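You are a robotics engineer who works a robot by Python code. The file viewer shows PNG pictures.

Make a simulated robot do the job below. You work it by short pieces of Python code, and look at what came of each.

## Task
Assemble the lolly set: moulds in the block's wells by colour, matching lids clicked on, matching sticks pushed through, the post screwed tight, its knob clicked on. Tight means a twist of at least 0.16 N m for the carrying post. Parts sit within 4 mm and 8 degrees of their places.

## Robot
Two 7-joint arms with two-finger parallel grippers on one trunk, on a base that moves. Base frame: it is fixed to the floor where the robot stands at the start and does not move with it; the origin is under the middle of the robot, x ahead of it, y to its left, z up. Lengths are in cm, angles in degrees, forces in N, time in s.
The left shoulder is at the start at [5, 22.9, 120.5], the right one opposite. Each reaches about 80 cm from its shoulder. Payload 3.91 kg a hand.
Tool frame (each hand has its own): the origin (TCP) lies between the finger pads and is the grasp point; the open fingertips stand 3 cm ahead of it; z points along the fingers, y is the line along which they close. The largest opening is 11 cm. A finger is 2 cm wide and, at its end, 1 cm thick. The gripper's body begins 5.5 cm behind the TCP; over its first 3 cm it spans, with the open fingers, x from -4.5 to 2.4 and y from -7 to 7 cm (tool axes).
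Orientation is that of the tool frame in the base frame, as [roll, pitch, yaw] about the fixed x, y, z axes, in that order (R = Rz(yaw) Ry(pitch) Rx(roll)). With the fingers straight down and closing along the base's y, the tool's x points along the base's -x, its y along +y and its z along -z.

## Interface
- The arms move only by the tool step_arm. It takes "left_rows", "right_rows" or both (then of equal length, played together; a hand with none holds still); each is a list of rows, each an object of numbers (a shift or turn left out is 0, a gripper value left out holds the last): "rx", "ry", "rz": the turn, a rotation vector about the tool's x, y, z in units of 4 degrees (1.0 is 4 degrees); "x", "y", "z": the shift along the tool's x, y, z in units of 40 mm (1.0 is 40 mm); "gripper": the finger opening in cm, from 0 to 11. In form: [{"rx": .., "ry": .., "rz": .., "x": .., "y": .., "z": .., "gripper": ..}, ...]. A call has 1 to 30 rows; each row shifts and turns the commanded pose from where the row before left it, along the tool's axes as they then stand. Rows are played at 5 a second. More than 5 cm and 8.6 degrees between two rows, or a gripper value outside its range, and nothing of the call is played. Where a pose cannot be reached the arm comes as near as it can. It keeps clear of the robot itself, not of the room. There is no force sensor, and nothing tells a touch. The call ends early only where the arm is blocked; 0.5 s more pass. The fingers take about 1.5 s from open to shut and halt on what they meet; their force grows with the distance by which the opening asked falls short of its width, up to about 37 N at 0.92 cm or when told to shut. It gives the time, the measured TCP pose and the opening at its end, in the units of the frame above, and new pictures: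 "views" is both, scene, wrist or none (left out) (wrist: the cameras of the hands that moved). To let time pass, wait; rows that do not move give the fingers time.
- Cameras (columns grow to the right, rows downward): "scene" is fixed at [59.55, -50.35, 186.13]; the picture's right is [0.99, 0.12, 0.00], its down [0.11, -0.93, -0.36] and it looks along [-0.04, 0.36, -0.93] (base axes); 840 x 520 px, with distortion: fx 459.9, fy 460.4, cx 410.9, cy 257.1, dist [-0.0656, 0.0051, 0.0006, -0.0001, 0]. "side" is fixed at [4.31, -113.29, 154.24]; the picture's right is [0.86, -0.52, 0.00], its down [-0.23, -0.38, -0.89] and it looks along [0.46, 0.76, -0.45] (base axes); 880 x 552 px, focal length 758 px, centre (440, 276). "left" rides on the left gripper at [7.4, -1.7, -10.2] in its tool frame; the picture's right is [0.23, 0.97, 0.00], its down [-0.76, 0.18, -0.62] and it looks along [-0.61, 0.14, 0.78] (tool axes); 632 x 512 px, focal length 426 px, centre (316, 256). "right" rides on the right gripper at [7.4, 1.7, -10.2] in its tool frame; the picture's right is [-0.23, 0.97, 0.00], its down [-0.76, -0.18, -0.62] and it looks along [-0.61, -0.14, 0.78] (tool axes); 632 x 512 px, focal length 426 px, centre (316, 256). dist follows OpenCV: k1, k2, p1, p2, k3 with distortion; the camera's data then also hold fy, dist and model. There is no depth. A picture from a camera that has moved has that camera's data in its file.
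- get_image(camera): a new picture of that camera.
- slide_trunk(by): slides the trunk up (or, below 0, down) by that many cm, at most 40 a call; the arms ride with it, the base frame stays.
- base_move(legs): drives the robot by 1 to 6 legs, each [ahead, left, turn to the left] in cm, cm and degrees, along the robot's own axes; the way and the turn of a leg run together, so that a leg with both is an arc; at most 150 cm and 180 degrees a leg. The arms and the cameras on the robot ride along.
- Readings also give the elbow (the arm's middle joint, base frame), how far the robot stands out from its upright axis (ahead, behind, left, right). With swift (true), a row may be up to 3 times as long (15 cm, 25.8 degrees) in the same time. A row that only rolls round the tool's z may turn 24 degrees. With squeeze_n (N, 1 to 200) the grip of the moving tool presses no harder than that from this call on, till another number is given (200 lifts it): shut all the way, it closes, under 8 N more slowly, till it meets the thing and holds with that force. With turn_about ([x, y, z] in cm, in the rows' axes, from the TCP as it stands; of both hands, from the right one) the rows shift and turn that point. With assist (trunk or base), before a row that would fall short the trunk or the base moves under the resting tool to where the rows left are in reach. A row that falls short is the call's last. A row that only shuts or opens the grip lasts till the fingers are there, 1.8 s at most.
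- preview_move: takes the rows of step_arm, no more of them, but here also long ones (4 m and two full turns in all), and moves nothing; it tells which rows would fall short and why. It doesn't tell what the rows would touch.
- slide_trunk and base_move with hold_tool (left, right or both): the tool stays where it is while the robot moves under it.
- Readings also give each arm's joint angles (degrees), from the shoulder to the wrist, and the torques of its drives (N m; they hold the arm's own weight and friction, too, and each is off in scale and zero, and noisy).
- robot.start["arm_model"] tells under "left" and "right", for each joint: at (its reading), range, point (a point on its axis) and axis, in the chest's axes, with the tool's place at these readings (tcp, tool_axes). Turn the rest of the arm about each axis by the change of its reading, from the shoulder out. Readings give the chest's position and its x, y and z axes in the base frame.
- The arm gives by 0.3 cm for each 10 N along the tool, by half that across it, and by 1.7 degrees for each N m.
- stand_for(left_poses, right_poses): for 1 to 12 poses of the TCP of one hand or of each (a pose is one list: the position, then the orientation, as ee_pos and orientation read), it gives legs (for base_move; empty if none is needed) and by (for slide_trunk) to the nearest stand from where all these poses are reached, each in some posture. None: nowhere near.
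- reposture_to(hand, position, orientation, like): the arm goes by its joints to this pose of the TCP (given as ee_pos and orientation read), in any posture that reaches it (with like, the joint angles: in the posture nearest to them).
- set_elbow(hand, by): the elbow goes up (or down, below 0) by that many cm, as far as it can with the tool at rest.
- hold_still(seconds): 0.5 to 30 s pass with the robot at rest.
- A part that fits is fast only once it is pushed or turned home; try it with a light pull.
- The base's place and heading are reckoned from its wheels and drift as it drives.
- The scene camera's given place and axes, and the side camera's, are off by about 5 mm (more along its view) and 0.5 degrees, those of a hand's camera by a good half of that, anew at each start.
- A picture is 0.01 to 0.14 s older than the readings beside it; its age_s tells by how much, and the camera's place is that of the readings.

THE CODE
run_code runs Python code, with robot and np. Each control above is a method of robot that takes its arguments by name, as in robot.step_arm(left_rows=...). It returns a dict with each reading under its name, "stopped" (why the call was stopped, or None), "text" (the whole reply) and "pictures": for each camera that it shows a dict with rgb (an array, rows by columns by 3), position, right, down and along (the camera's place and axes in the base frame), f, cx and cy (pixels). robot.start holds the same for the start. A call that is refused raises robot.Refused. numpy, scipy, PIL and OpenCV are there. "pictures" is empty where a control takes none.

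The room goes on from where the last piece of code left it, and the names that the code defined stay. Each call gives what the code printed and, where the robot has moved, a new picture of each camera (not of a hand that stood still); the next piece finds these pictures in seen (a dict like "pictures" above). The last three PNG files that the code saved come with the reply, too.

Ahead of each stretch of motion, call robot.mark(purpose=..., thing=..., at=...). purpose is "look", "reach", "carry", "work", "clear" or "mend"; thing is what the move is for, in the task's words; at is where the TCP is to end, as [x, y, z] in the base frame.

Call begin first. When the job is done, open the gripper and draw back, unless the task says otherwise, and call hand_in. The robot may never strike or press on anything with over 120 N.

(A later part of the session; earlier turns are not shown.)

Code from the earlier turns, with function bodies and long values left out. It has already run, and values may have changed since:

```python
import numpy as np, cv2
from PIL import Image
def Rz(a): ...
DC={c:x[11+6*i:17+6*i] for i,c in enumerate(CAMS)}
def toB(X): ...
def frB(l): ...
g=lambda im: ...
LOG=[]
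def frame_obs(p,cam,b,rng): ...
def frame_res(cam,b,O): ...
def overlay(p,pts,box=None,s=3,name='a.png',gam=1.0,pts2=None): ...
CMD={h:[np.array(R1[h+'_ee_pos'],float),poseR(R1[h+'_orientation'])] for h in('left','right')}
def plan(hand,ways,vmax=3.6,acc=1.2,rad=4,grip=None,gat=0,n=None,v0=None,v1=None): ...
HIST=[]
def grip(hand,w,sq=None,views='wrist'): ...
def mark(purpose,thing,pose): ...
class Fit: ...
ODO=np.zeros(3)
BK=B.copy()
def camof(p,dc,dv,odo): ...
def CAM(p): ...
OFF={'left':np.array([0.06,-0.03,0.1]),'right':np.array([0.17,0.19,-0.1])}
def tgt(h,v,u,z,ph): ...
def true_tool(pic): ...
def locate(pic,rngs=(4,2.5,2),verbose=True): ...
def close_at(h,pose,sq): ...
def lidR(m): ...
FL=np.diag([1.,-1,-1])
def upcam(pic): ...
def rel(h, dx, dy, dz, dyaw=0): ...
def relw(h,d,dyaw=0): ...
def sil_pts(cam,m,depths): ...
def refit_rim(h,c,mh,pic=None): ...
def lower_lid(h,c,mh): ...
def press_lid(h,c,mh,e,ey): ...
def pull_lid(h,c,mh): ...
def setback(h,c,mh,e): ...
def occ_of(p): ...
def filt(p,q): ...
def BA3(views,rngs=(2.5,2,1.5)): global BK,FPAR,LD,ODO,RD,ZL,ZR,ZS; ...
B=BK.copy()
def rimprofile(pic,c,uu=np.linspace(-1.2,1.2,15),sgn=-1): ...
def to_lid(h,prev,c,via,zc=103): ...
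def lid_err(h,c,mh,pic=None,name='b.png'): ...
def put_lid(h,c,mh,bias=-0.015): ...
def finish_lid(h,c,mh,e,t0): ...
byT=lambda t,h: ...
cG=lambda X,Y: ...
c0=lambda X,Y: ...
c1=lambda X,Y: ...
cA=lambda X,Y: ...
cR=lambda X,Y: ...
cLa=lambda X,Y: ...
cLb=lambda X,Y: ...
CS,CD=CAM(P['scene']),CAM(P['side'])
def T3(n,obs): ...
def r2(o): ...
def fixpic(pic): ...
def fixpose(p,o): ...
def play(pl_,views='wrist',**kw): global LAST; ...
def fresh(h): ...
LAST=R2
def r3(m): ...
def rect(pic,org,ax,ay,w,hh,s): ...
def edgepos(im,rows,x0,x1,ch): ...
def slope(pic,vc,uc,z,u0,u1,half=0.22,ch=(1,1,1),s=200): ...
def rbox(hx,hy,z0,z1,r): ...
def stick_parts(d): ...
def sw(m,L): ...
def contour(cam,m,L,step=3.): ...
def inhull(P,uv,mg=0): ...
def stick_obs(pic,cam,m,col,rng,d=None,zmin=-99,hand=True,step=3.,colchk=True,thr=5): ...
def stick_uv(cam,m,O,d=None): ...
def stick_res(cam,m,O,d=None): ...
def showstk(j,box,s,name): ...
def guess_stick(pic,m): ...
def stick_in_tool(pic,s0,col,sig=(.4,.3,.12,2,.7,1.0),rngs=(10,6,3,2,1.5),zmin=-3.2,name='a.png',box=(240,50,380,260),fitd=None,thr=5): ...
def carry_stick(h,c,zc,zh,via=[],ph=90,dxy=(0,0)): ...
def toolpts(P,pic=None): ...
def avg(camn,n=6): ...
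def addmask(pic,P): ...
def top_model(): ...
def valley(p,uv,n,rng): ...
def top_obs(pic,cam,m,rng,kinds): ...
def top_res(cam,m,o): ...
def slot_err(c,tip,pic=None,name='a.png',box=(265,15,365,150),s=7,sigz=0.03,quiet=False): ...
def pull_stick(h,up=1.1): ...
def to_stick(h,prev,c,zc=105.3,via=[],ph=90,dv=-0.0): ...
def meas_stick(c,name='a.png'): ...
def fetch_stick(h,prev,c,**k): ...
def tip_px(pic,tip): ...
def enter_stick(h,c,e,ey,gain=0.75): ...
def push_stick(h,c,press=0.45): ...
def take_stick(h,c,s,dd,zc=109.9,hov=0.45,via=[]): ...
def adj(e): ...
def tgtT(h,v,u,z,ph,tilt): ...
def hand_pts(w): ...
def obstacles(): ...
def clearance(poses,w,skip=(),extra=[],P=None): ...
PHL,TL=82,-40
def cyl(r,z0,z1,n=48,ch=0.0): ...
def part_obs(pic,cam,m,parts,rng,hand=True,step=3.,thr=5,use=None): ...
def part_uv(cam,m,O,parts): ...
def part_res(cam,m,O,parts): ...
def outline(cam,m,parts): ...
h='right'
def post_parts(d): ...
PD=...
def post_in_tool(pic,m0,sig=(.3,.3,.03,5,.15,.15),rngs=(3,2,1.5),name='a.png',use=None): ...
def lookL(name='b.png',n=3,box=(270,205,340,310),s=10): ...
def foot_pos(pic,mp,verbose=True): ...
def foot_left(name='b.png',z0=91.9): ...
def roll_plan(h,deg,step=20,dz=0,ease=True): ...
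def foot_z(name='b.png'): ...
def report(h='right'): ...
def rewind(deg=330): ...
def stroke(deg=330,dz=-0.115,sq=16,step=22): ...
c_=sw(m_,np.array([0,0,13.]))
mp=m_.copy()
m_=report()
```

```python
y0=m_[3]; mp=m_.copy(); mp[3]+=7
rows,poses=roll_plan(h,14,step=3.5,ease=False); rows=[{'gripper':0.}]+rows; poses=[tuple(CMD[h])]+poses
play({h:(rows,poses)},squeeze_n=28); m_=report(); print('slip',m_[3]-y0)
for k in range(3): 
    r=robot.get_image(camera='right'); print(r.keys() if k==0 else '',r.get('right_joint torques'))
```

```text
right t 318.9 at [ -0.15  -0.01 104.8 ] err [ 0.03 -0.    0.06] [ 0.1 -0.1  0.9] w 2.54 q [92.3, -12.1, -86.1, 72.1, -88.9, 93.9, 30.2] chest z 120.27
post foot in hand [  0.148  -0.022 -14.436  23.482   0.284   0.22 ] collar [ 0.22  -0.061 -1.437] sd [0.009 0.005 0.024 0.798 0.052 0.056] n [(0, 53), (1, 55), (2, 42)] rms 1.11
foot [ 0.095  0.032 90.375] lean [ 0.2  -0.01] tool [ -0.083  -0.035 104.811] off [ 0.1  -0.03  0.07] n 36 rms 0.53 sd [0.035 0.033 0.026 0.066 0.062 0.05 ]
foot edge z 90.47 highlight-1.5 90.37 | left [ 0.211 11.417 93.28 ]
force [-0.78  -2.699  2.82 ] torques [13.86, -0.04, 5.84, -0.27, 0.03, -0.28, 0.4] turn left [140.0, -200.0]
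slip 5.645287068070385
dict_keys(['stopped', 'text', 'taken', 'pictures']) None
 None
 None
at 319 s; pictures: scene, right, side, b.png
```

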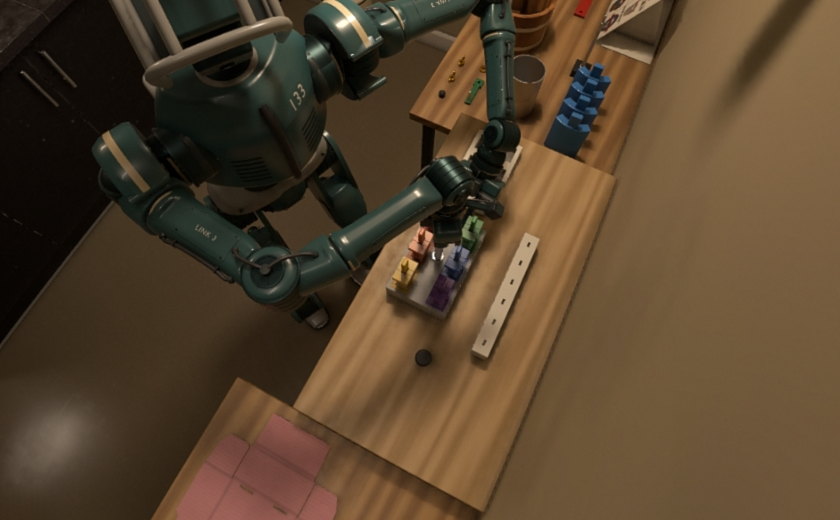

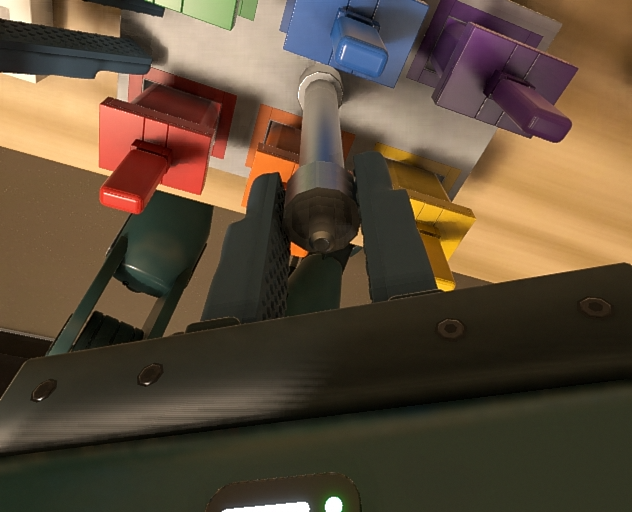

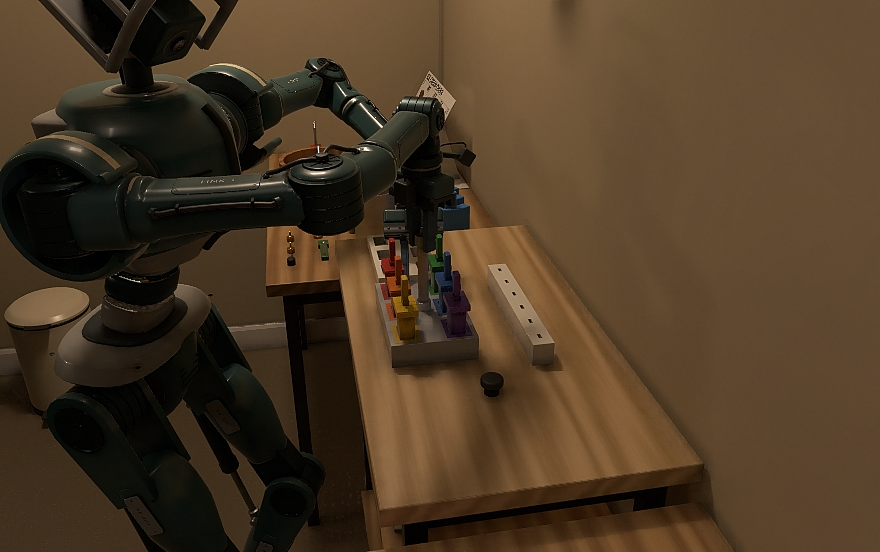

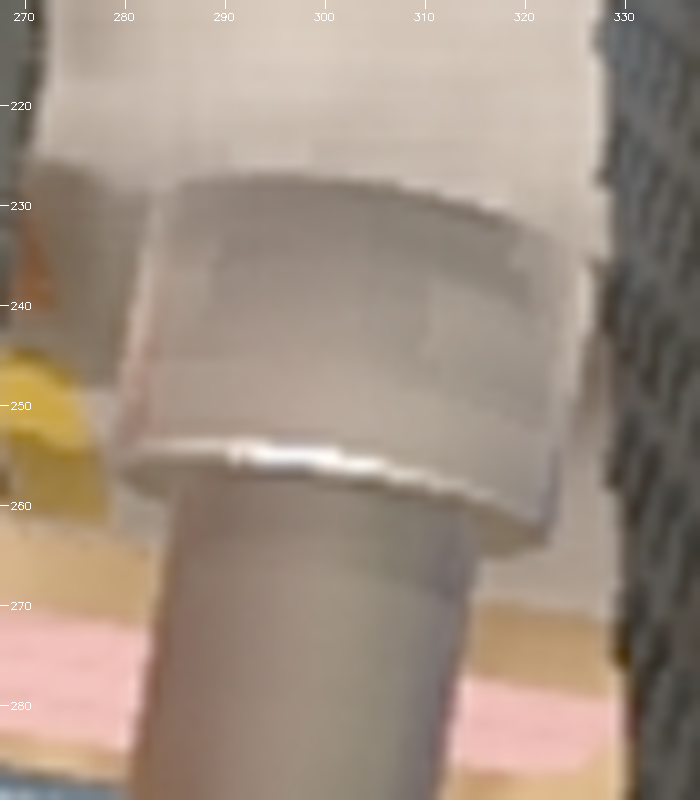

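```python
wp=tgtT('left',0.2,20,108.5,PHL,TL)
aL=plan('left',[relw('left',[0,0.2,1.5]),tgtT('left',0.6,14.9,96.8,PHL,TL),wp],vmax=3.0,acc=0.7,rad=1.2,v0=0.4)
for r_,(p,R) in zip(aL[0],aL[1]):
    if toB(p)[1]>15.2: r_['gripper']=4.5
print(len(aL[0]),robot.preview_move(left_rows=aL[0])['text'],clearance(aL[1][:5],2.0,skip=('block',)))
print(np.array([toB(p) for p,R in aL[1]]).round(1).tolist())
k=min(i for i,r_ in enumerate(aL[0]) if 'gripper' in r_); print(k,clearance(aL[1][k-1:],4.5))
```

```text
11 every row is in reach [('red mould', (0.39, 0)), ('green lid', (0.64, 1)), ('green mould', (0.69, 0)), ('red lid', (1.08, 1)), ('tray', (1.71, 0)), ('green stick', (2.63, 0))]
[[0.1, 11.7, 93.2], [0.2, 12.2, 94.3], [0.4, 13.7, 95.6], [0.5, 15.4, 97.5], [0.4, 16.5, 100.1], [0.3, 17.5, 102.3], [0.3, 18.4, 104.3], [0.2, 19.0, 105.8], [0.2, 19.6, 107.0], [0.2, 19.9, 107.8], [0.1, 20.1, 108.3]]
3 [('green mould', (0.74, 0)), ('green lid', (0.78, 0)), ('red lid', (1.39, 0)), ('red mould', (1.59, 0)), ('tray', (2.41, 0)), ('block', (2.55, 0))]
at 319 s; pictures: scene, side
```

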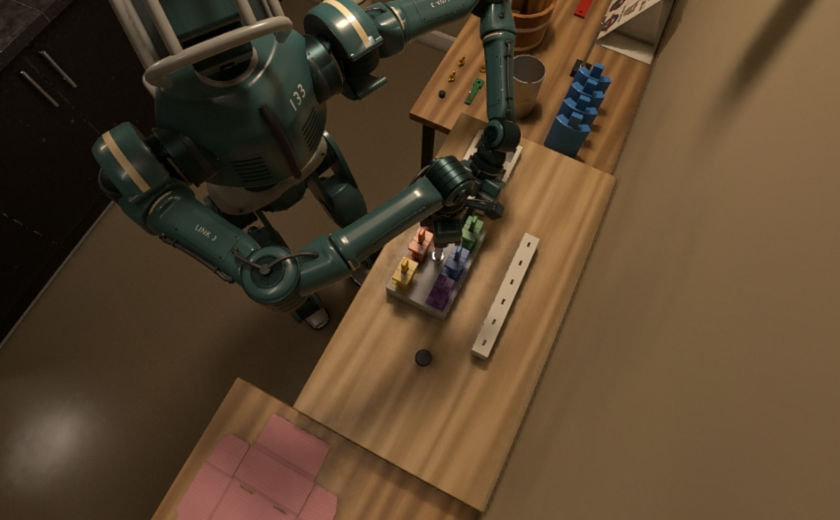

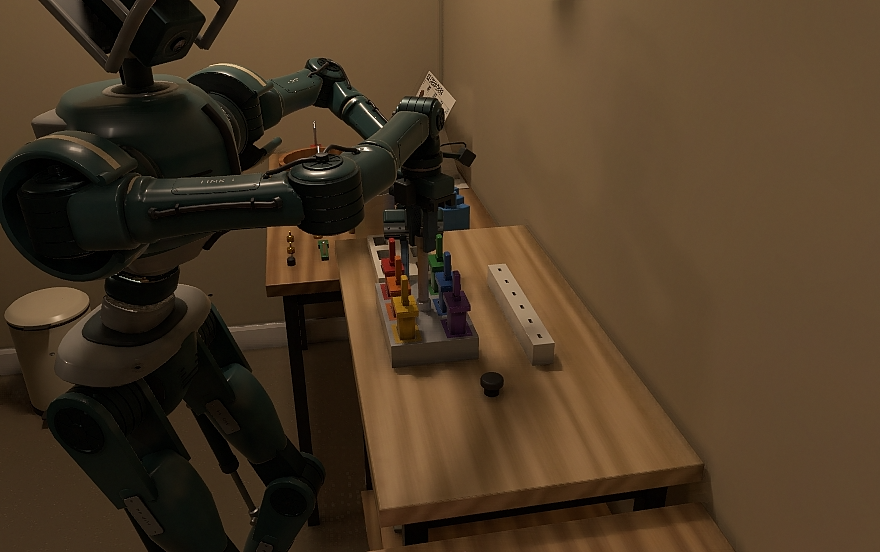

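```python
for r_ in aL[0][:5]: r_.pop('gripper',None)
mark('clear','post',tuple(CMD['right'])); grip('right',5.2)
pPost=LOG[-1]
mark('clear','block',wp); play({'left':aL})
pK=LOG[-1]; locate(pK); locate(pPost)
Image.fromarray(g(pK['rgb'])).resize((1264,1024),Image.BICUBIC).save('a.png')
# knob model from the stored pictures
KD=np.array([1.2,1.6,1.8,2.65,0.35])
def knob_parts(d):
    a=np.arange(48)*2*np.pi/48; ring=lambda r,z:np.c_[r*np.cos(a),r*np.sin(a),np.full(48,z)]; th=np.radians([0,22,45,68,90]); r=d[4]
    head=np.concatenate([ring(d[2]-r+r*np.cos(t),d[1]+r-r*np.sin(t)) for t in th]+[ring(d[2]-r+r*np.cos(t),d[3]-r+r*np.sin(t)) for t in th])
    return [cyl(d[0],0,d[1]+0.2,ch=0.03),head]
KN=np.r_[frB([6.85,-20.71,86.05]),0,0,0]
kv=[p for p in LOG if (p['t'],p['hand']) in((218.6,'left'),(222.8,'left'),(279.9,'right'),(316.8,'right'))]
for p in kv:
    if 'dv' not in p or p['t']==218.6: p['dv']=np.array([0.,0.05,0.08,0.01,0.05,-0.08])
ims=[]
for p in kv:
    o=outline(CAM(p),KN,knob_parts(KD)); c=o.mean(0).astype(int); ims.append(overlay(p,o,(c[0]-45,c[1]-45,c[0]+45,c[1]+45),5,None,0.6))
Image.fromarray(np.vstack([np.hstack(ims[:2]),np.hstack(ims[2:])])).save('b.png')
```

```text
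right t 319.8 at [ -0.01   0.08 104.71] err [ 0.16  0.09 -0.03] [ 0.1 -0.2  0.1] w 5.22 q [92.2, -12.1, -86.2, 72.1, -89.0, 93.8, 31.1] chest z 120.27
left t 322.5 at [  0.14  19.89 108.38] err [-0.   -0.25  0.05] [0.1 0.1 0.2] w 4.51 q [107.7, 101.6, -99.7, 121.0, 124.2, -75.9, -57.6] chest z 120.31
located [  0.331  19.986 108.556] rot [0.084 0.013 0.171] off [ 0.191 -0.154  0.226] dv [ 0.196 -0.097  0.064 -0.062  0.017 -0.094] n 46 rms 0.42
located [ -0.061   0.017 104.669] rot [-0.024 -0.18  -0.098] off [ 0.118  0.024 -0.067] dv [-0.045 -0.03  -0.05  -0.024  0.021 -0.033] n 35 rms 0.276
at 322 s; pictures: scene, right, left, side, a.png, b.png
```

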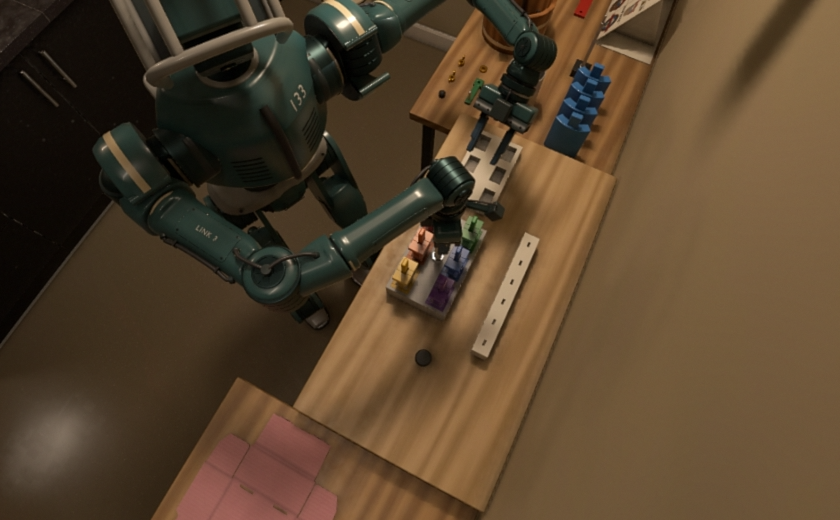

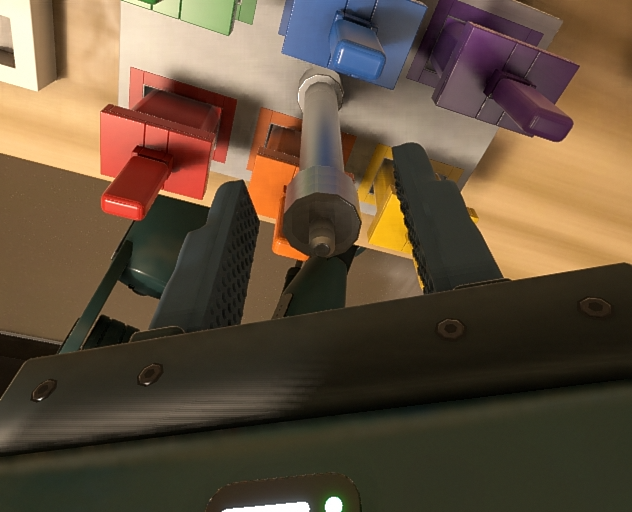

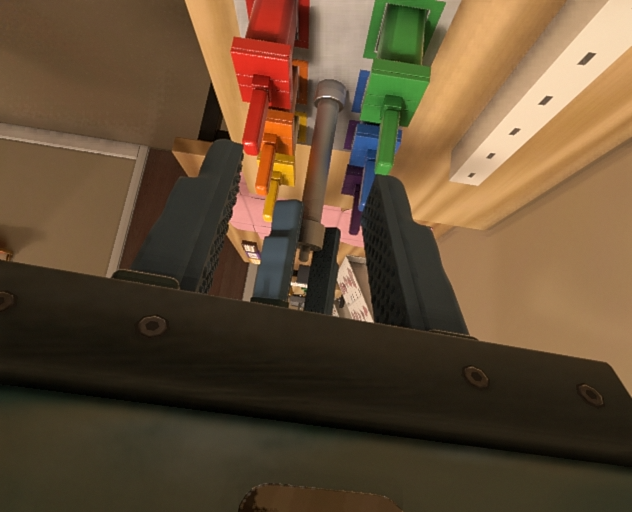

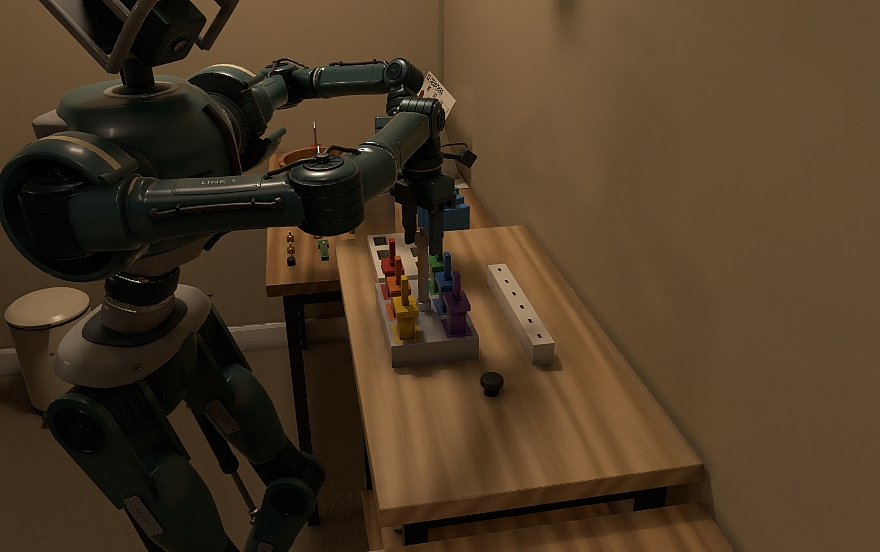

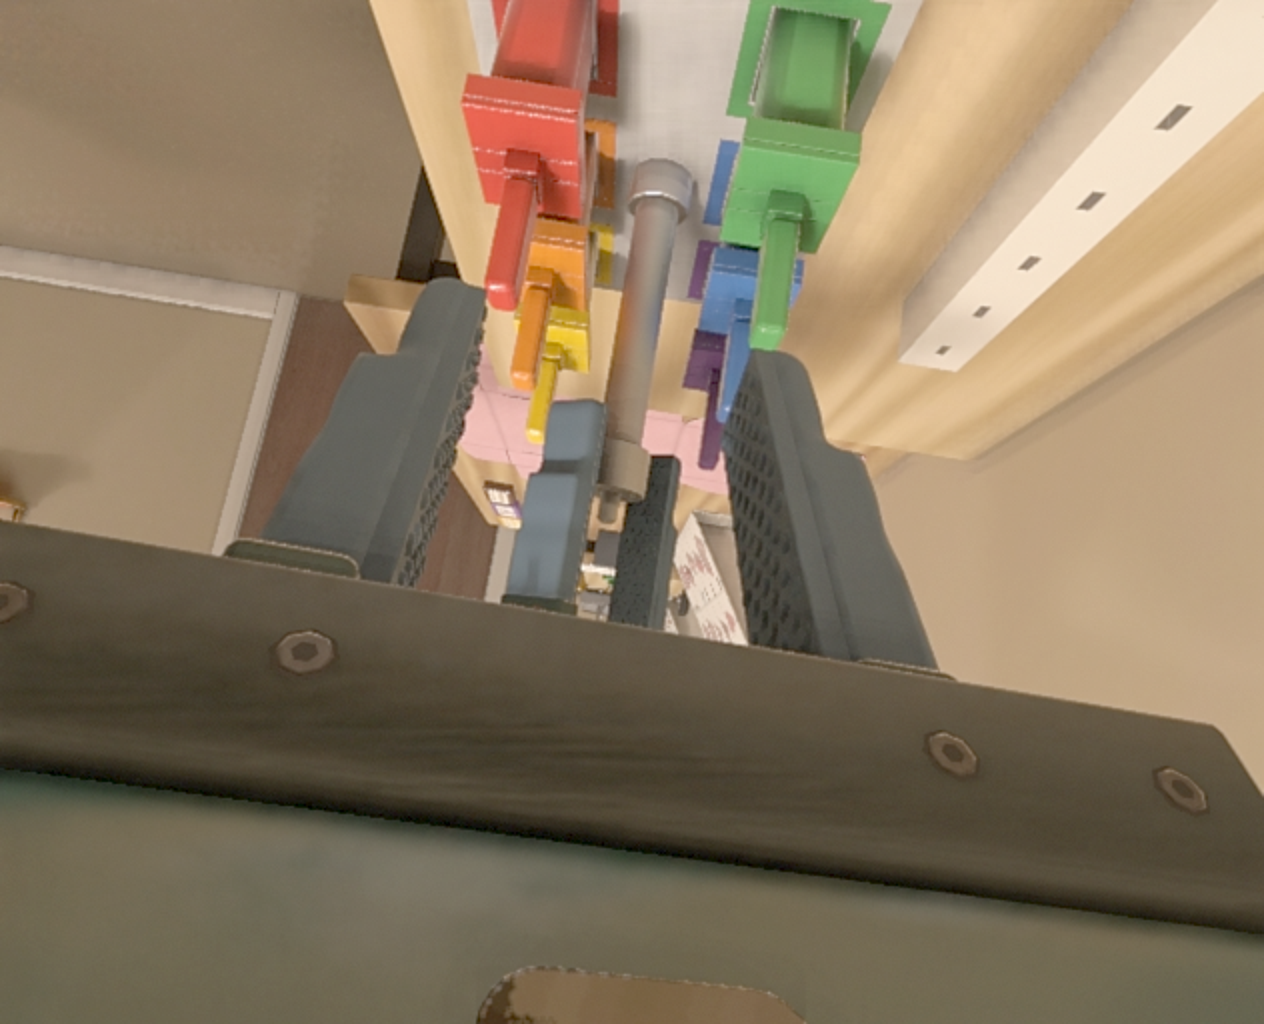

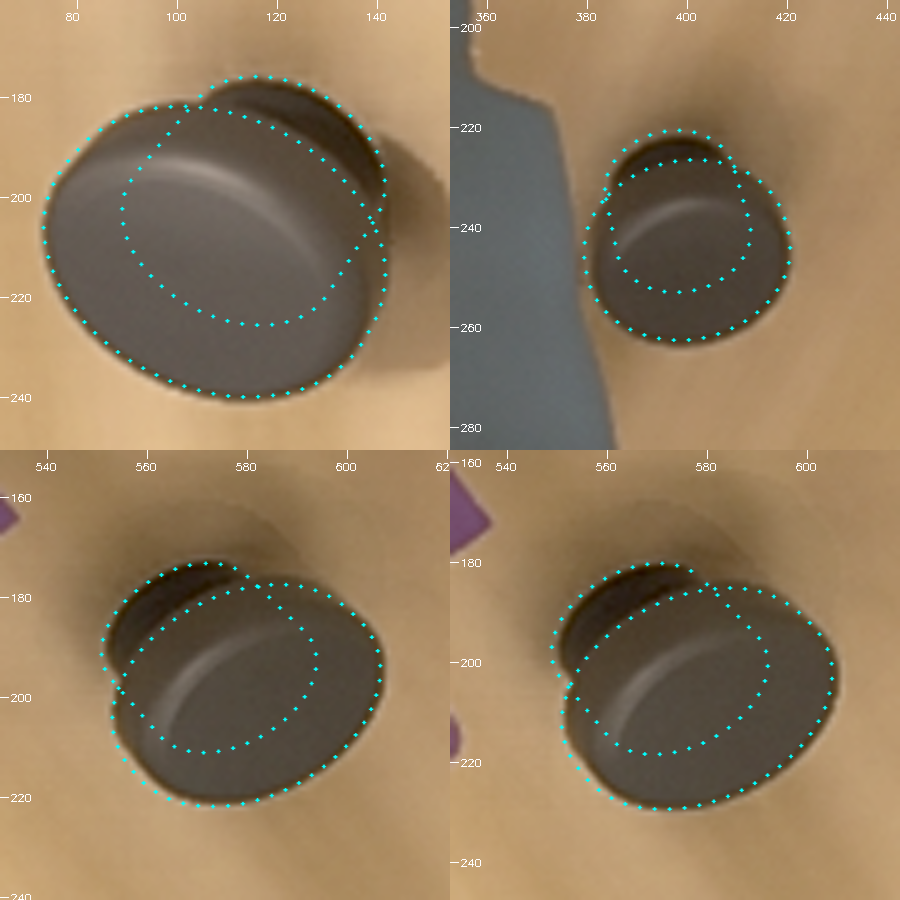

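```python
KD0=KD.copy(); K0=KN.copy(); ps=dict(seen['side'])
for rng in (3,2,1.5):
    F=Fit();F.add('m',KN,[.2,.2,.06,.01,.01,.01],K0);F.add('d',KD,[.1,.3,.1,.3,.15],KD0)
    for j,p in enumerate(kv):
        O=part_obs(p,CAM(p),KN,knob_parts(KD),rng,step=2); F.add('v%d'%j,p['dv'],[.06]*3+[.05]*3)
        F.term(['m','d','v%d'%j],lambda m,d,dv,O=O,p=p:part_res(camof(p,DC[p['hand']],dv,ODO),m,O,knob_parts(d)))
    O=part_obs(ps,CD,KN,knob_parts(KD),1.5,hand=False,step=1.5); F.add('s',np.zeros(3),[.1,.1,.1]); F.term(['m','d','s'],lambda m,d,s,O=O:part_res(CD,m+np.r_[s,0,0,0],O,knob_parts(d)))
    F.solve(4); KN=F.v['m']; KD=F.v['d']
print(toB(KN[:3]),KD,F.sd['d'],[np.sqrt(np.mean(r**2)).round(2) for r in F.rs[:5]])
overlay(ps,outline(CD,KN,knob_parts(KD)),(472,365,512,405),18,'a.png',0.6)
h='right'; OFF['right']=np.array([0.12,-0.02,0.02]); kv_,ku_,kz_=toB(KN[:3]); ZK=kz_+0.95+3.02
w0=CMD[h][0].copy(); w0[2]=110.3; wK=tgt(h,kv_,ku_,ZK,2)
aK=plan(h,[(w0,CMD[h][1]),tgt(h,3,-9,108.5,20),tgt(h,kv_,ku_,102,2),wK],vmax=3.2,acc=0.9,rad=3.0,v1=0.4)
EX=[('post',[0,0,97.3],[1.3,1.3,7.05]),('pin',[0,0,104.9],[.4,.4,.55]),('rack',[16.9,0,88.1],[1.8,15,2])]
print(len(aK[0]),robot.preview_move(right_rows=aK[0])['text'],clearance(aK[1],5.2,extra=EX))
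print(np.array([toB(p) for p,R in aK[1]]).round(1).tolist())
```

```text
[  6.913 -20.723  86.051] [1.158 1.459 1.767 2.757 0.293] [0.012 0.051 0.006 0.042 0.063] [np.float64(0.41), np.float64(0.17), np.float64(0.27), np.float64(0.3), np.float64(0.26)]
17 every row is in reach [('table', (0.88, 16)), ('post', (0.91, 0)), ('pin', (1.29, 3)), ('orange stick', (2.63, 0)), ('purple stick', (2.78, 7)), ('blue stick', (2.81, 0))]
[[-0.2, -0.0, 105.7], [-0.2, -0.0, 107.4], [0.0, -0.6, 109.3], [0.7, -2.6, 109.8], [1.7, -5.5, 109.2], [2.7, -8.3, 108.5], [3.6, -11.0, 107.4], [4.4, -13.6, 105.9], [5.3, -16.2, 104.5], [6.1, -18.7, 103.0], [6.7, -20.4, 101.0], [6.8, -20.7, 98.2], [6.8, -20.7, 95.5], [6.8, -20.7, 93.4], [6.8, -20.7, 91.8], [6.8, -20.7, 90.6], [6.8, -20.7, 90.0]]
at 322 s; pictures: scene, side, a.png
```

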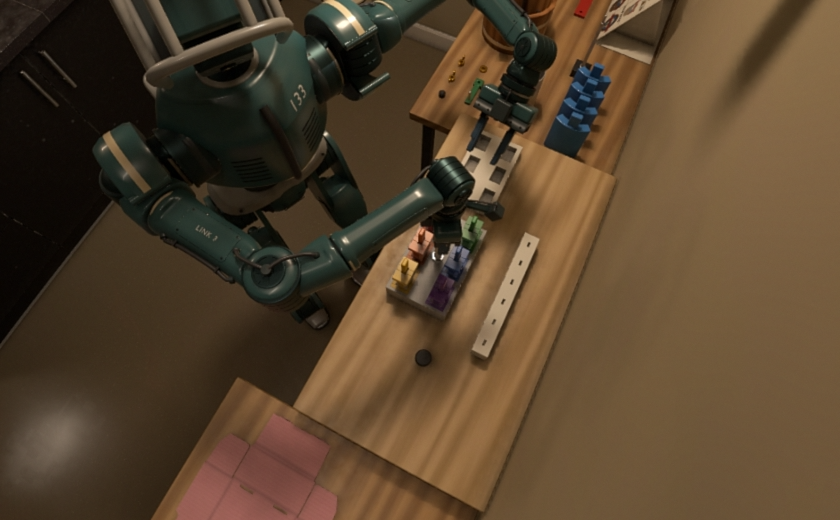

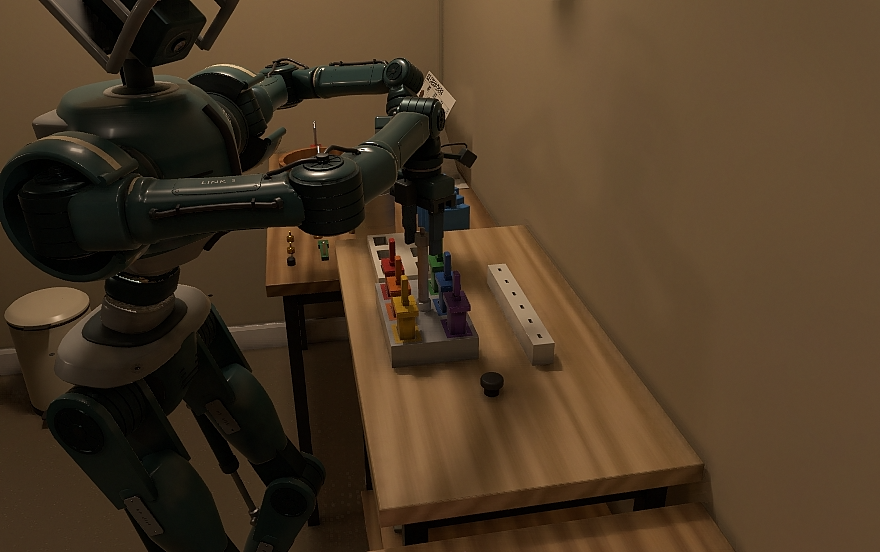

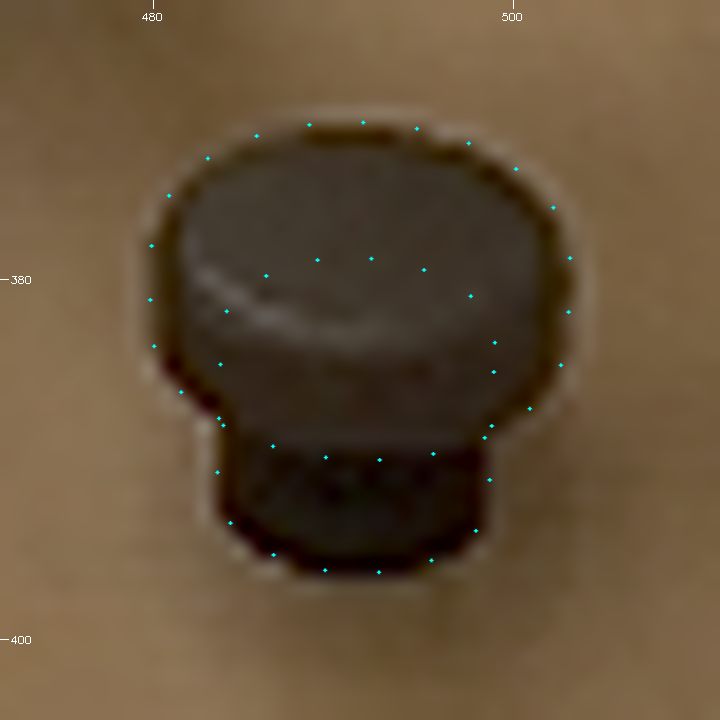

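```python
mark('reach','knob',wK); play({h:aK})
def knob_in_tool(pic,m0,sig=(.4,.4,.12,.01,.15,.15),rngs=(9,5,3,2,1.5),name='a.png',fitd=False,use=None):
    global KD
    cam=upcam(pic); m=np.array(m0,float); d=KD.copy()
    for rng in rngs:
        O=part_obs(pic,cam,m,knob_parts(d),rng,step=2,use=use); F=Fit();F.add('m',m,sig,m0);F.add('d',d,[.012,.05,.006,.04,.06] if fitd and rng<3 else [1e-4]*5,KD)
        F.term(['m','d'],lambda m,d:part_res(cam,m,O,knob_parts(d)));F.solve(4,c=4 if rng>4 else 1.5); m=F.v['m']; d=F.v['d']
    if fitd: KD=d
    print('knob in hand',m,'sd',F.sd['m'],'n',[(o[0],len(o[3])) for o in O],'rms',np.sqrt(np.mean(F.rs[0]**2)).round(2),d)
    if name: overlay(pic,np.concatenate(part_uv(cam,m,O,knob_parts(d))),(245,105,400,270),6,name,0.6,pts2=np.concatenate([o[4] for o in O]))
    return m
mk=knob_in_tool(LOG[-1],[0,0,-3.97,0,0,0],fitd=True)
```

```text
right t 326.3 at [  6.87 -20.63  89.93] err [ 0.07  0.07 -0.07] [-0.1 -0.1  0.3] w 5.22 q [77.5, 6.5, -91.6, 60.2, -99.4, 81.2, 30.1] chest z 120.58
knob in hand [ 0.081 -0.133 -3.89   0.     0.04   0.039] sd [0.026 0.007 0.054 0.01  0.141 0.146] n [(0, 14), (1, 125)] rms 0.85 [1.154 1.428 1.769 2.768 0.28 ]
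at 326 s; pictures: scene, right, side, a.png
```

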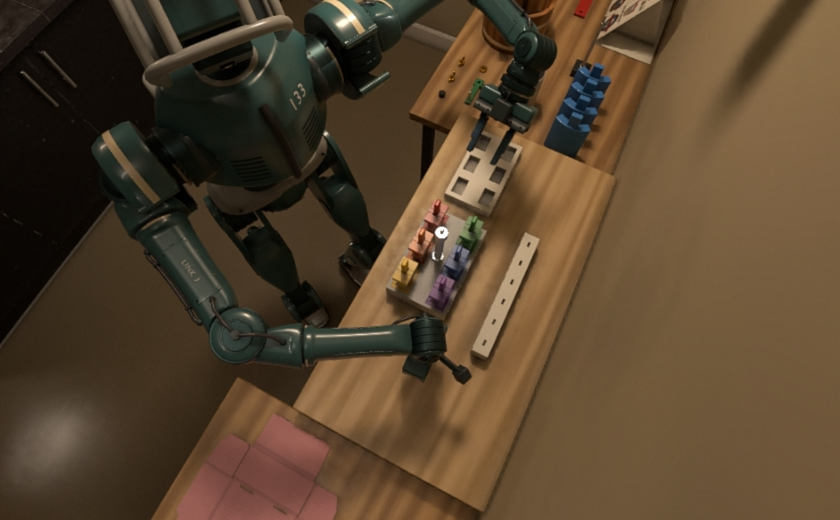

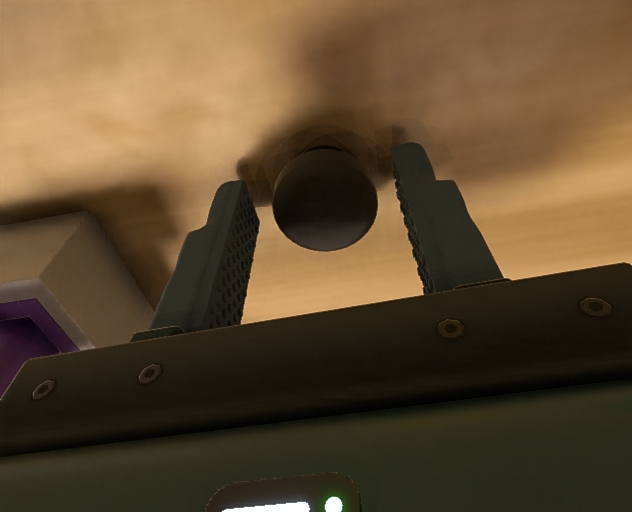

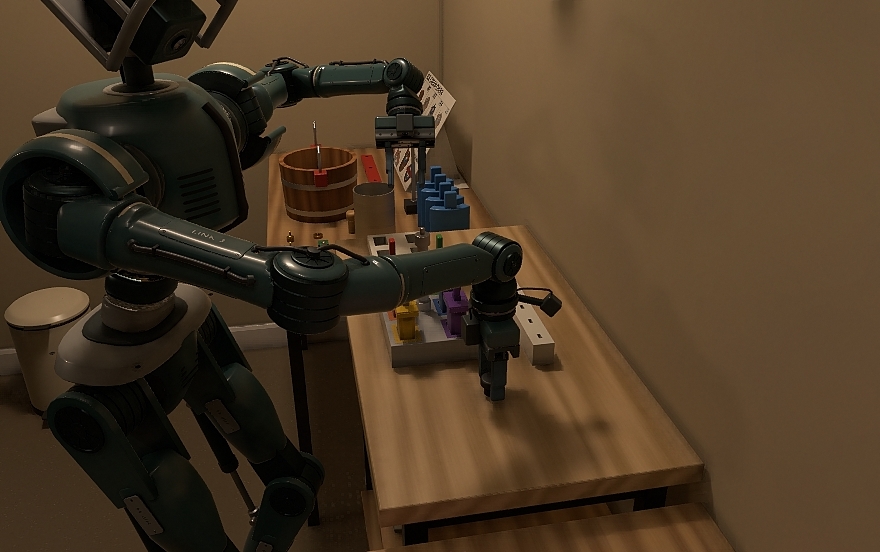

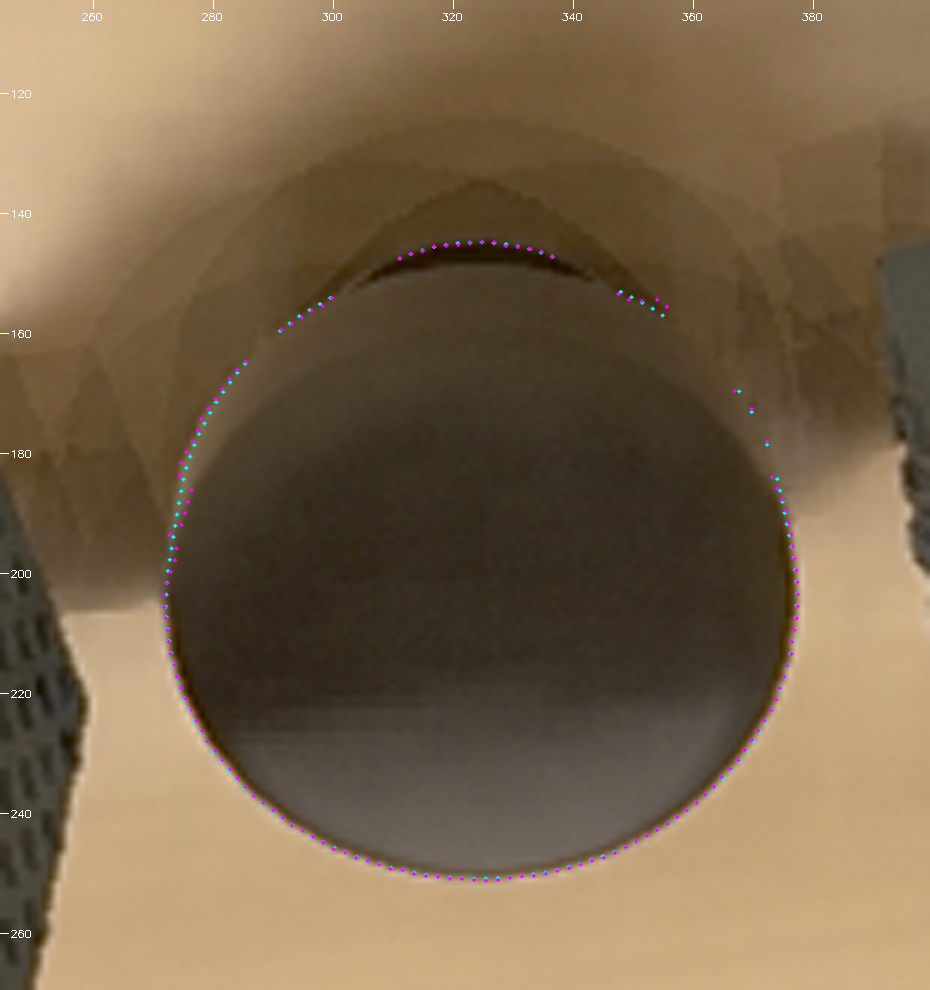

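```python
close_at(h,rel(h,0.06,-0.11,0,0),35)
mk=knob_in_tool(LOG[-1],[0.02,0,-3.89,0,0,0],sig=(.3,.2,.08,.01,.3,.5),rngs=(5,3,2,1.5))
pB=lookL(None); pB['w']=4.5; locate(pB); cam=CAM(pB)
PM=np.r_[frB([0,0,90.29]),0,0,0]; PD1=PD.copy()
def pp2(d): return [cyl(d[0],0,d[1],48,0.04),cyl(d[2],d[1],d[4]),cyl(d[3],d[4],d[5],48,0.04),cyl(d[6],d[5],d[7],ch=0.12)]
for rng in (4,2.5,1.5):
    O=part_obs(pB,cam,PM,pp2(PD1),rng,step=1.5,use=(1,2,3))
    F=Fit();F.add('x',np.r_[toB(PM[:3])[0],PD1[5],PD1[7],PD1[6]],[.3,.2,.3,.05]);
    def mk_(x): d=PD1.copy(); d[5],d[7],d[6]=x[1:]; return np.r_[frB([x[0],0,90.29]),0,0,0],d
    F.term(['x'],lambda x:part_res(cam,mk_(x)[0],O,pp2(mk_(x)[1])));F.solve(4); PM,PD1=mk_(F.v['x'])
print(F.v['x'],F.sd['x'])
overlay(pB,outline(cam,PM,pp2(PD1)),(280,205,340,280),13,'b.png',0.6);
```

```text
right t 327.1 at [  6.97 -20.63  89.8 ] err [ 0.12  0.18 -0.2 ] [-0.1 -0.1  0.3] w 3.38 q [77.5, 6.3, -91.5, 59.3, -99.4, 81.2, 29.6] chest z 120.58
knob in hand [-0.109 -0.014 -3.851 -0.    -0.156 -0.075] sd [0.01  0.009 0.013 0.01  0.258 0.239] n [(0, 17), (1, 70)] rms 0.35 [1.154 1.428 1.769 2.768 0.28 ]
located [  0.338  19.998 108.571] rot [0.076 0.021 0.102] off [ 0.198 -0.142  0.241] dv [ 0.209 -0.093  0.054 -0.066  0.05  -0.105] n 51 rms 0.402
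[-0.01  13.959 15.066  0.39 ] [0.003 0.012 0.02  0.012]
at 327 s; pictures: scene, right, side, a.png, b.png
```

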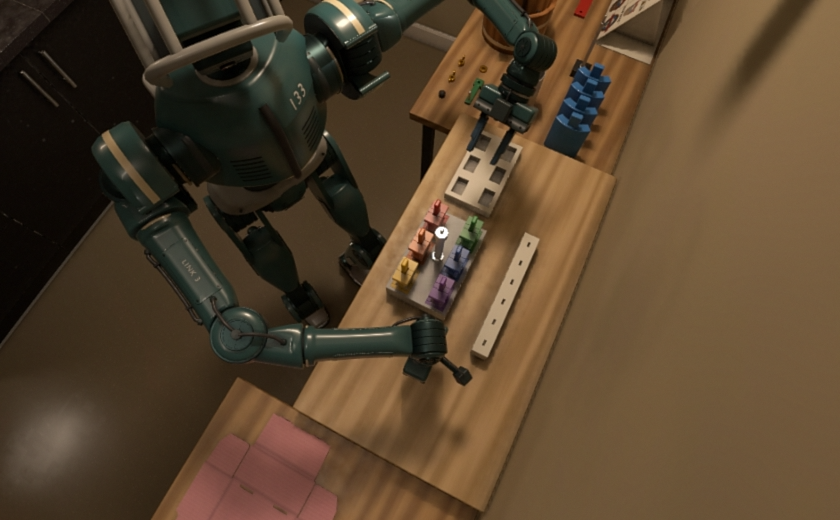

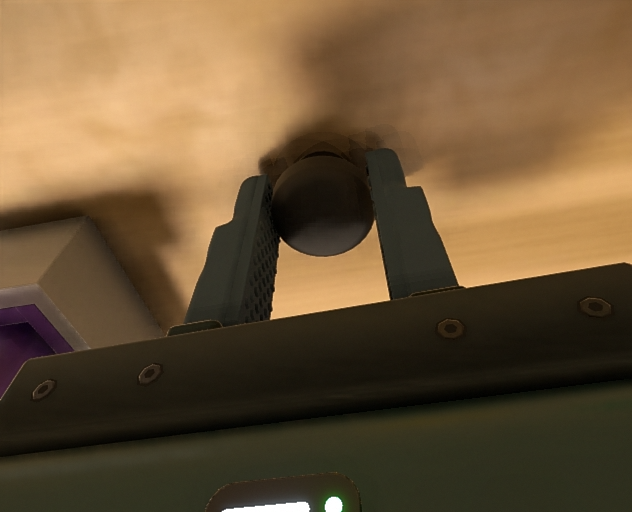

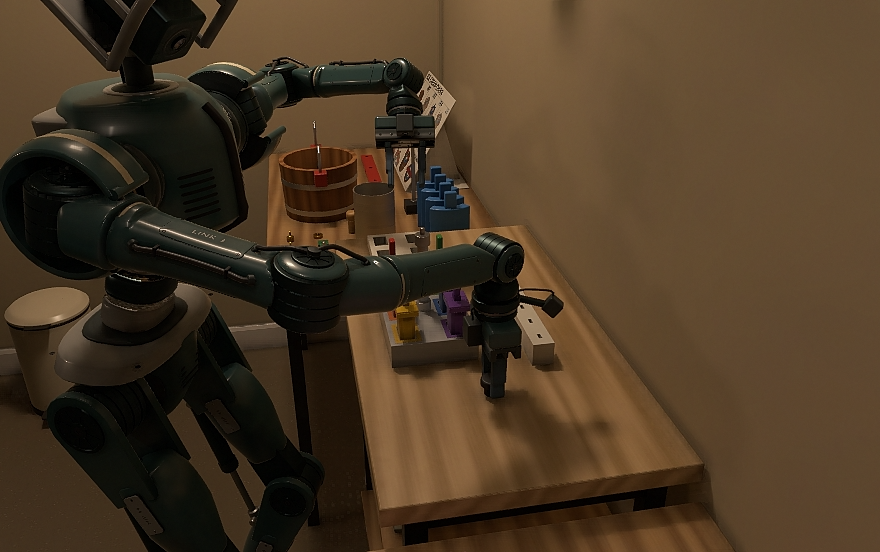

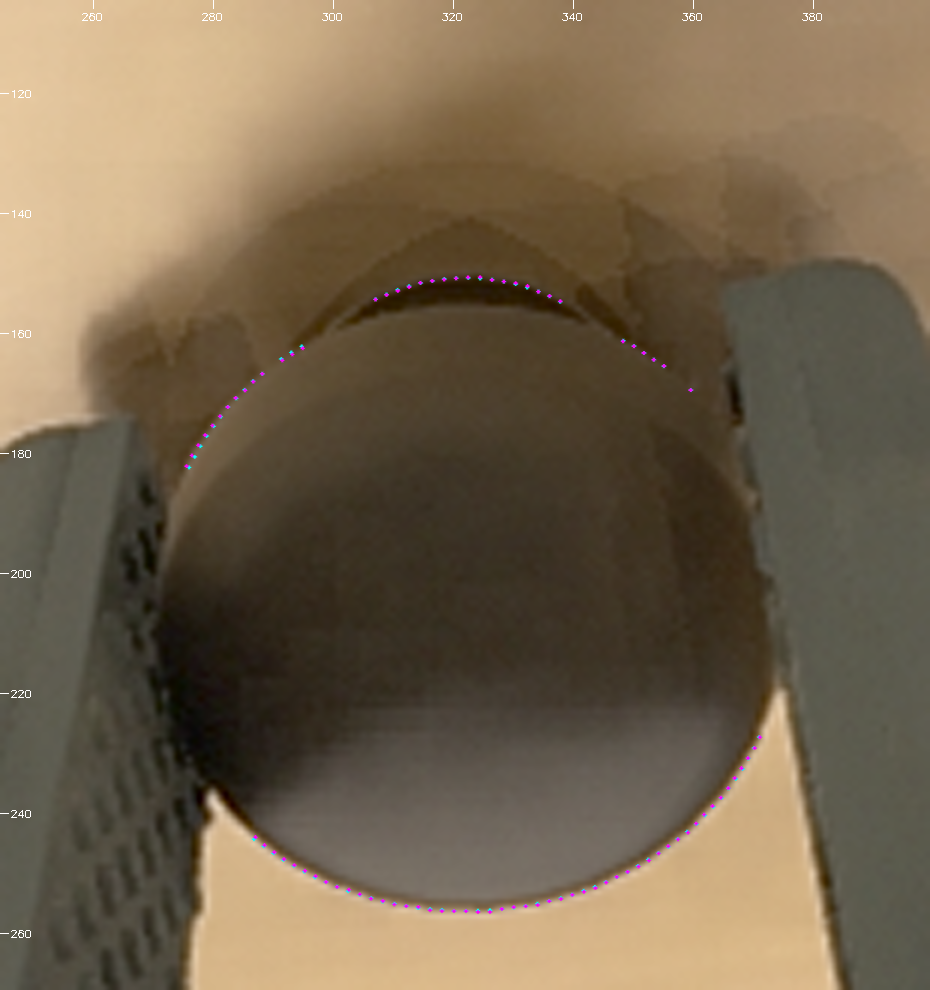

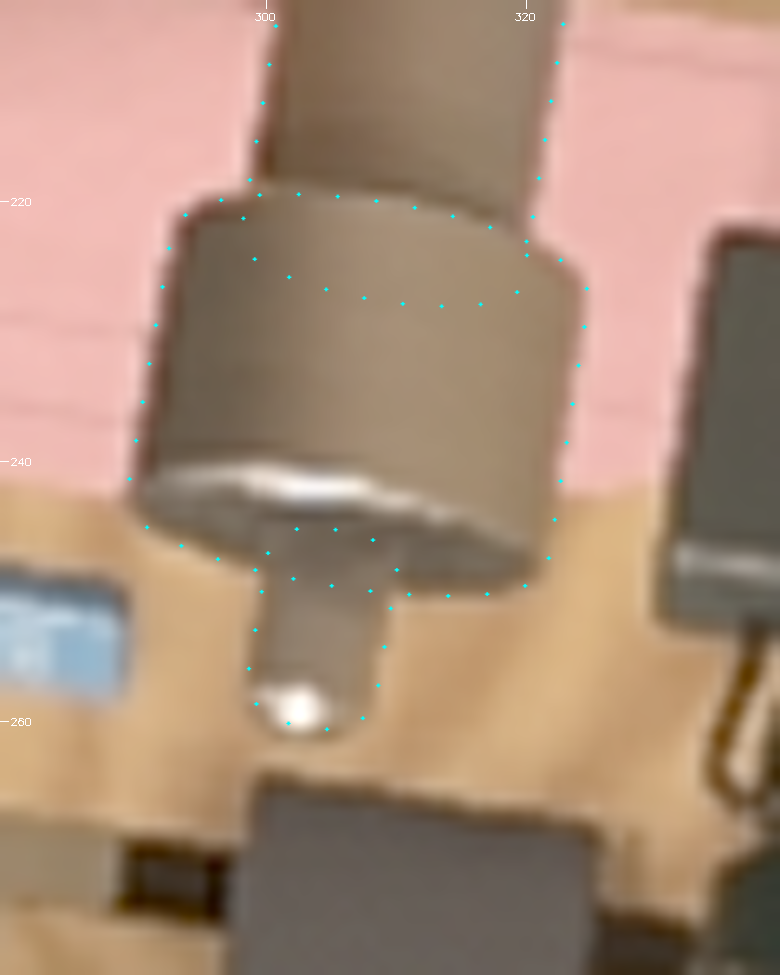

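```python
PHK=2; d=Rz(PHK)@np.r_[mk[:2],0]; OFF['right']=np.array([0.13,-0.02,0.02]); ZP=105.42; ZC=104.25
w0=CMD[h][0].copy(); w0[2]=103
ways=[(w0,CMD[h][1]),tgt(h,3.6,-11,110,PHK),tgt(h,-d[0],-d[1],111.6,PHK),tgt(h,-d[0],-d[1],ZP+0.38-mk[2],PHK)]
a=plan(h,ways,vmax=3.2,acc=0.8,rad=3.5,v1=0.3); t=robot.preview_move(right_rows=a[0])['text']
Pk=np.r_[(np.concatenate(knob_parts(KD))+mk[:3])@FL,hand_pts(3.4)]; cl=clearance(a[1],3.4,skip=('table',),extra=EX,P=Pk); print(len(a[0]),t,cl)
print(np.array([toB(p) for p,R in a[1]]).round(1).tolist())
assert t.startswith('every') and min(c[1][0] for c in cl if c[0]!='pin')>1
mark('carry','knob',tgt(h,0,0,ZC-mk[2],PHK)); play({h:a})
def knob_err(name='b.png'):
    global mk
    pic=LOG[-1]; mk=knob_in_tool(pic,mk,sig=(.2,.1,.08,.01,.3,.5),rngs=(3,2,1.5),name=None)
    # the post as the right camera sees it
    addmask(pic,sw(mk,np.concatenate(knob_parts(KD)))); pic['dv']=np.zeros(6); P0=np.r_[frB([0,0,90.29]),0,0,0]; parts=pp2(PD); parts[2]=cyl(1.265,PD[4],PD[5],48,0.04)
    for rng in (6,4,2.5,2,1.5):
        O=frame_obs(pic,CAM(pic),BK,rng)
        F=Fit();F.add('v',pic['dv'],[.1]*3+[.07]*3,np.array([0,.05,.05,.02,.05,-.05]));F.term(['v'],lambda dv:frame_res(camof(pic,DC[h],dv,ODO),BK,O)/0.6);F.solve(4);pic['dv']=F.v['v']
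    cam=CAM(pic); m=P0.copy()
    for rng in (4,2.5,1.5):
        O=part_obs(pic,cam,m,parts,rng,step=2,use=(1,2)); F=Fit();F.add('m',m,[.15,.15,.02,.01,.05,.05],P0);F.term(['m'],lambda m:part_res(cam,m,O,parts));F.solve(4); m=F.v['m']
    pic['mask']=pic['mask0']; p,R=true_tool(pic); k=toB(p+R@FL@mk[:3]); top=toB(sw(m,np.array([0,0,15.1])))
    print('right view: knob',k,'pin',top,'n',[(o[0],len(o[3])) for o in O],'off',((p-pic['cmd'][0])@Rz(B[3])).round(2),'lean',((R@FL@lidR(mk))[:,2]@Rz(B[3])*57.3)[:2].round(2))
    i1=overlay(pic,np.concatenate(part_uv(cam,m,O,parts)),(270,70,380,180),6,None,0.6,pts2=np.concatenate([o[4] for o in O]))
    q=lookL(None); q['dv']=pB['dv'].copy()
    for key in('position','right','down','along'): q[key]=pB[key]
    cam=CAM(q); sh=np.zeros(3)
    pc_=[cyl(1.265,PD[4],PD1[5],48,0.04)]; m=PM.copy()
    for rng in (4,2):
        O=part_obs(q,cam,m,pc_,rng,hand=False,step=1.5); kk,i0,i1_,t,qq,n=O[0]; X=pc_[0][i0]*(1-t)+pc_[0][i1_]*t; ok=(X[:,2]<13.4)&(np.abs((X@Rz(B[3]))[:,0])>0.95); O=[(kk,i0[ok],i1_[ok],t[ok],qq[ok],n[ok])]
        F=Fit();F.add('x',np.array([toB(m[:3])[0],m[2]]),[.3,.1]);mm=lambda x:np.r_[frB([x[0],0,x[1]]),0,0,0];F.term(['x'],lambda x:part_res(cam,mm(x),O,pc_));F.solve(4); m=mm(F.v['x'])
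    xp=F.v['x']; pn=[cyl(KD[0],0,1.4,48,0.03)]; m=mm([k[0]-top[0]+xp[0],k[2]])
    for rng in (4,2.5,1.5):
        O=part_obs(q,cam,m,pn,rng,hand=False,step=1.2); kk,i0,i1_,t,qq,n=O[0]; X=pn[0][i0]*(1-t)+pn[0][i1_]*t; ok=(X[:,2]<0.75); O=[(kk,i0[ok],i1_[ok],t[ok],qq[ok],n[ok])]
        F=Fit();F.add('x',np.array([toB(m[:3])[0],m[2]]),[.3,.3]);F.term(['x'],lambda x:part_res(cam,mm(x),O,pn));F.solve(4); m=mm(F.v['x'])
    xk=F.v['x']; print('left view: post v,z',xp,'knob v,z',xk,'rms',np.sqrt(np.mean(F.rs[0]**2)).round(2))
    i2=overlay(q,np.concatenate(part_uv(cam,m,O,pn)),(275,225,335,291),10,None,0.6,pts2=O[0][4])
    Image.fromarray(np.hstack([i1,i2])).save(name)
    return np.array([xp[0]-xk[0],top[1]-k[1],xk[1]]),top-k
ek,er=knob_err(); print('TO GO',ek,er)
```

```text
17 every row is in reach [('pin', (0.56, 16)), ('post', (1.43, 16)), ('purple lid', (3.73, 0)), ('purple mould', (4.24, 0)), ('purple stick', (5.29, 7)), ('orange stick', (5.82, 16))]
[[6.9, -20.8, 90.8], [6.9, -20.8, 92.4], [6.9, -20.8, 94.7], [6.9, -20.8, 97.7], [6.8, -20.7, 100.8], [6.5, -19.7, 103.3], [5.8, -17.7, 105.2], [4.9, -15.2, 107.0], [4.1, -12.8, 108.6], [3.2, -10.2, 109.9], [2.3, -7.4, 110.5], [1.5, -4.8, 110.9], [0.8, -2.6, 111.2], [0.3, -0.9, 111.3], [0.0, -0.2, 110.8], [-0.0, 0.0, 110.1], [-0.0, 0.0, 109.6]]
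right t 331.0 at [  0.12   0.18 109.76] err [0.14 0.14 0.13] [-0.1 -0.1  0.3] w 3.38 q [96.5, -13.0, -81.8, 69.7, -86.4, 98.4, 58.9] chest z 120.58
knob in hand [-0.028 -0.02  -3.788  0.    -0.19  -1.64 ] sd [0.01  0.008 0.013 0.01  0.243 0.234] n [(0, 23), (1, 70)] rms 0.6 [1.154 1.428 1.769 2.768 0.28 ]
right view: knob [  0.11    0.054 105.905] pin [  0.059  -0.015 105.388] n [(1, 28), (2, 40)] off [0.15 0.04 0.06] lean [-1.84  0.17]
left view: post v,z [-0.016 90.252] knob v,z [ -0.053 105.907] rms 0.81
TO GO [  0.037  -0.069 105.907] [-0.05  -0.069 -0.517]
at 331 s; pictures: scene, right, side, b.png
```

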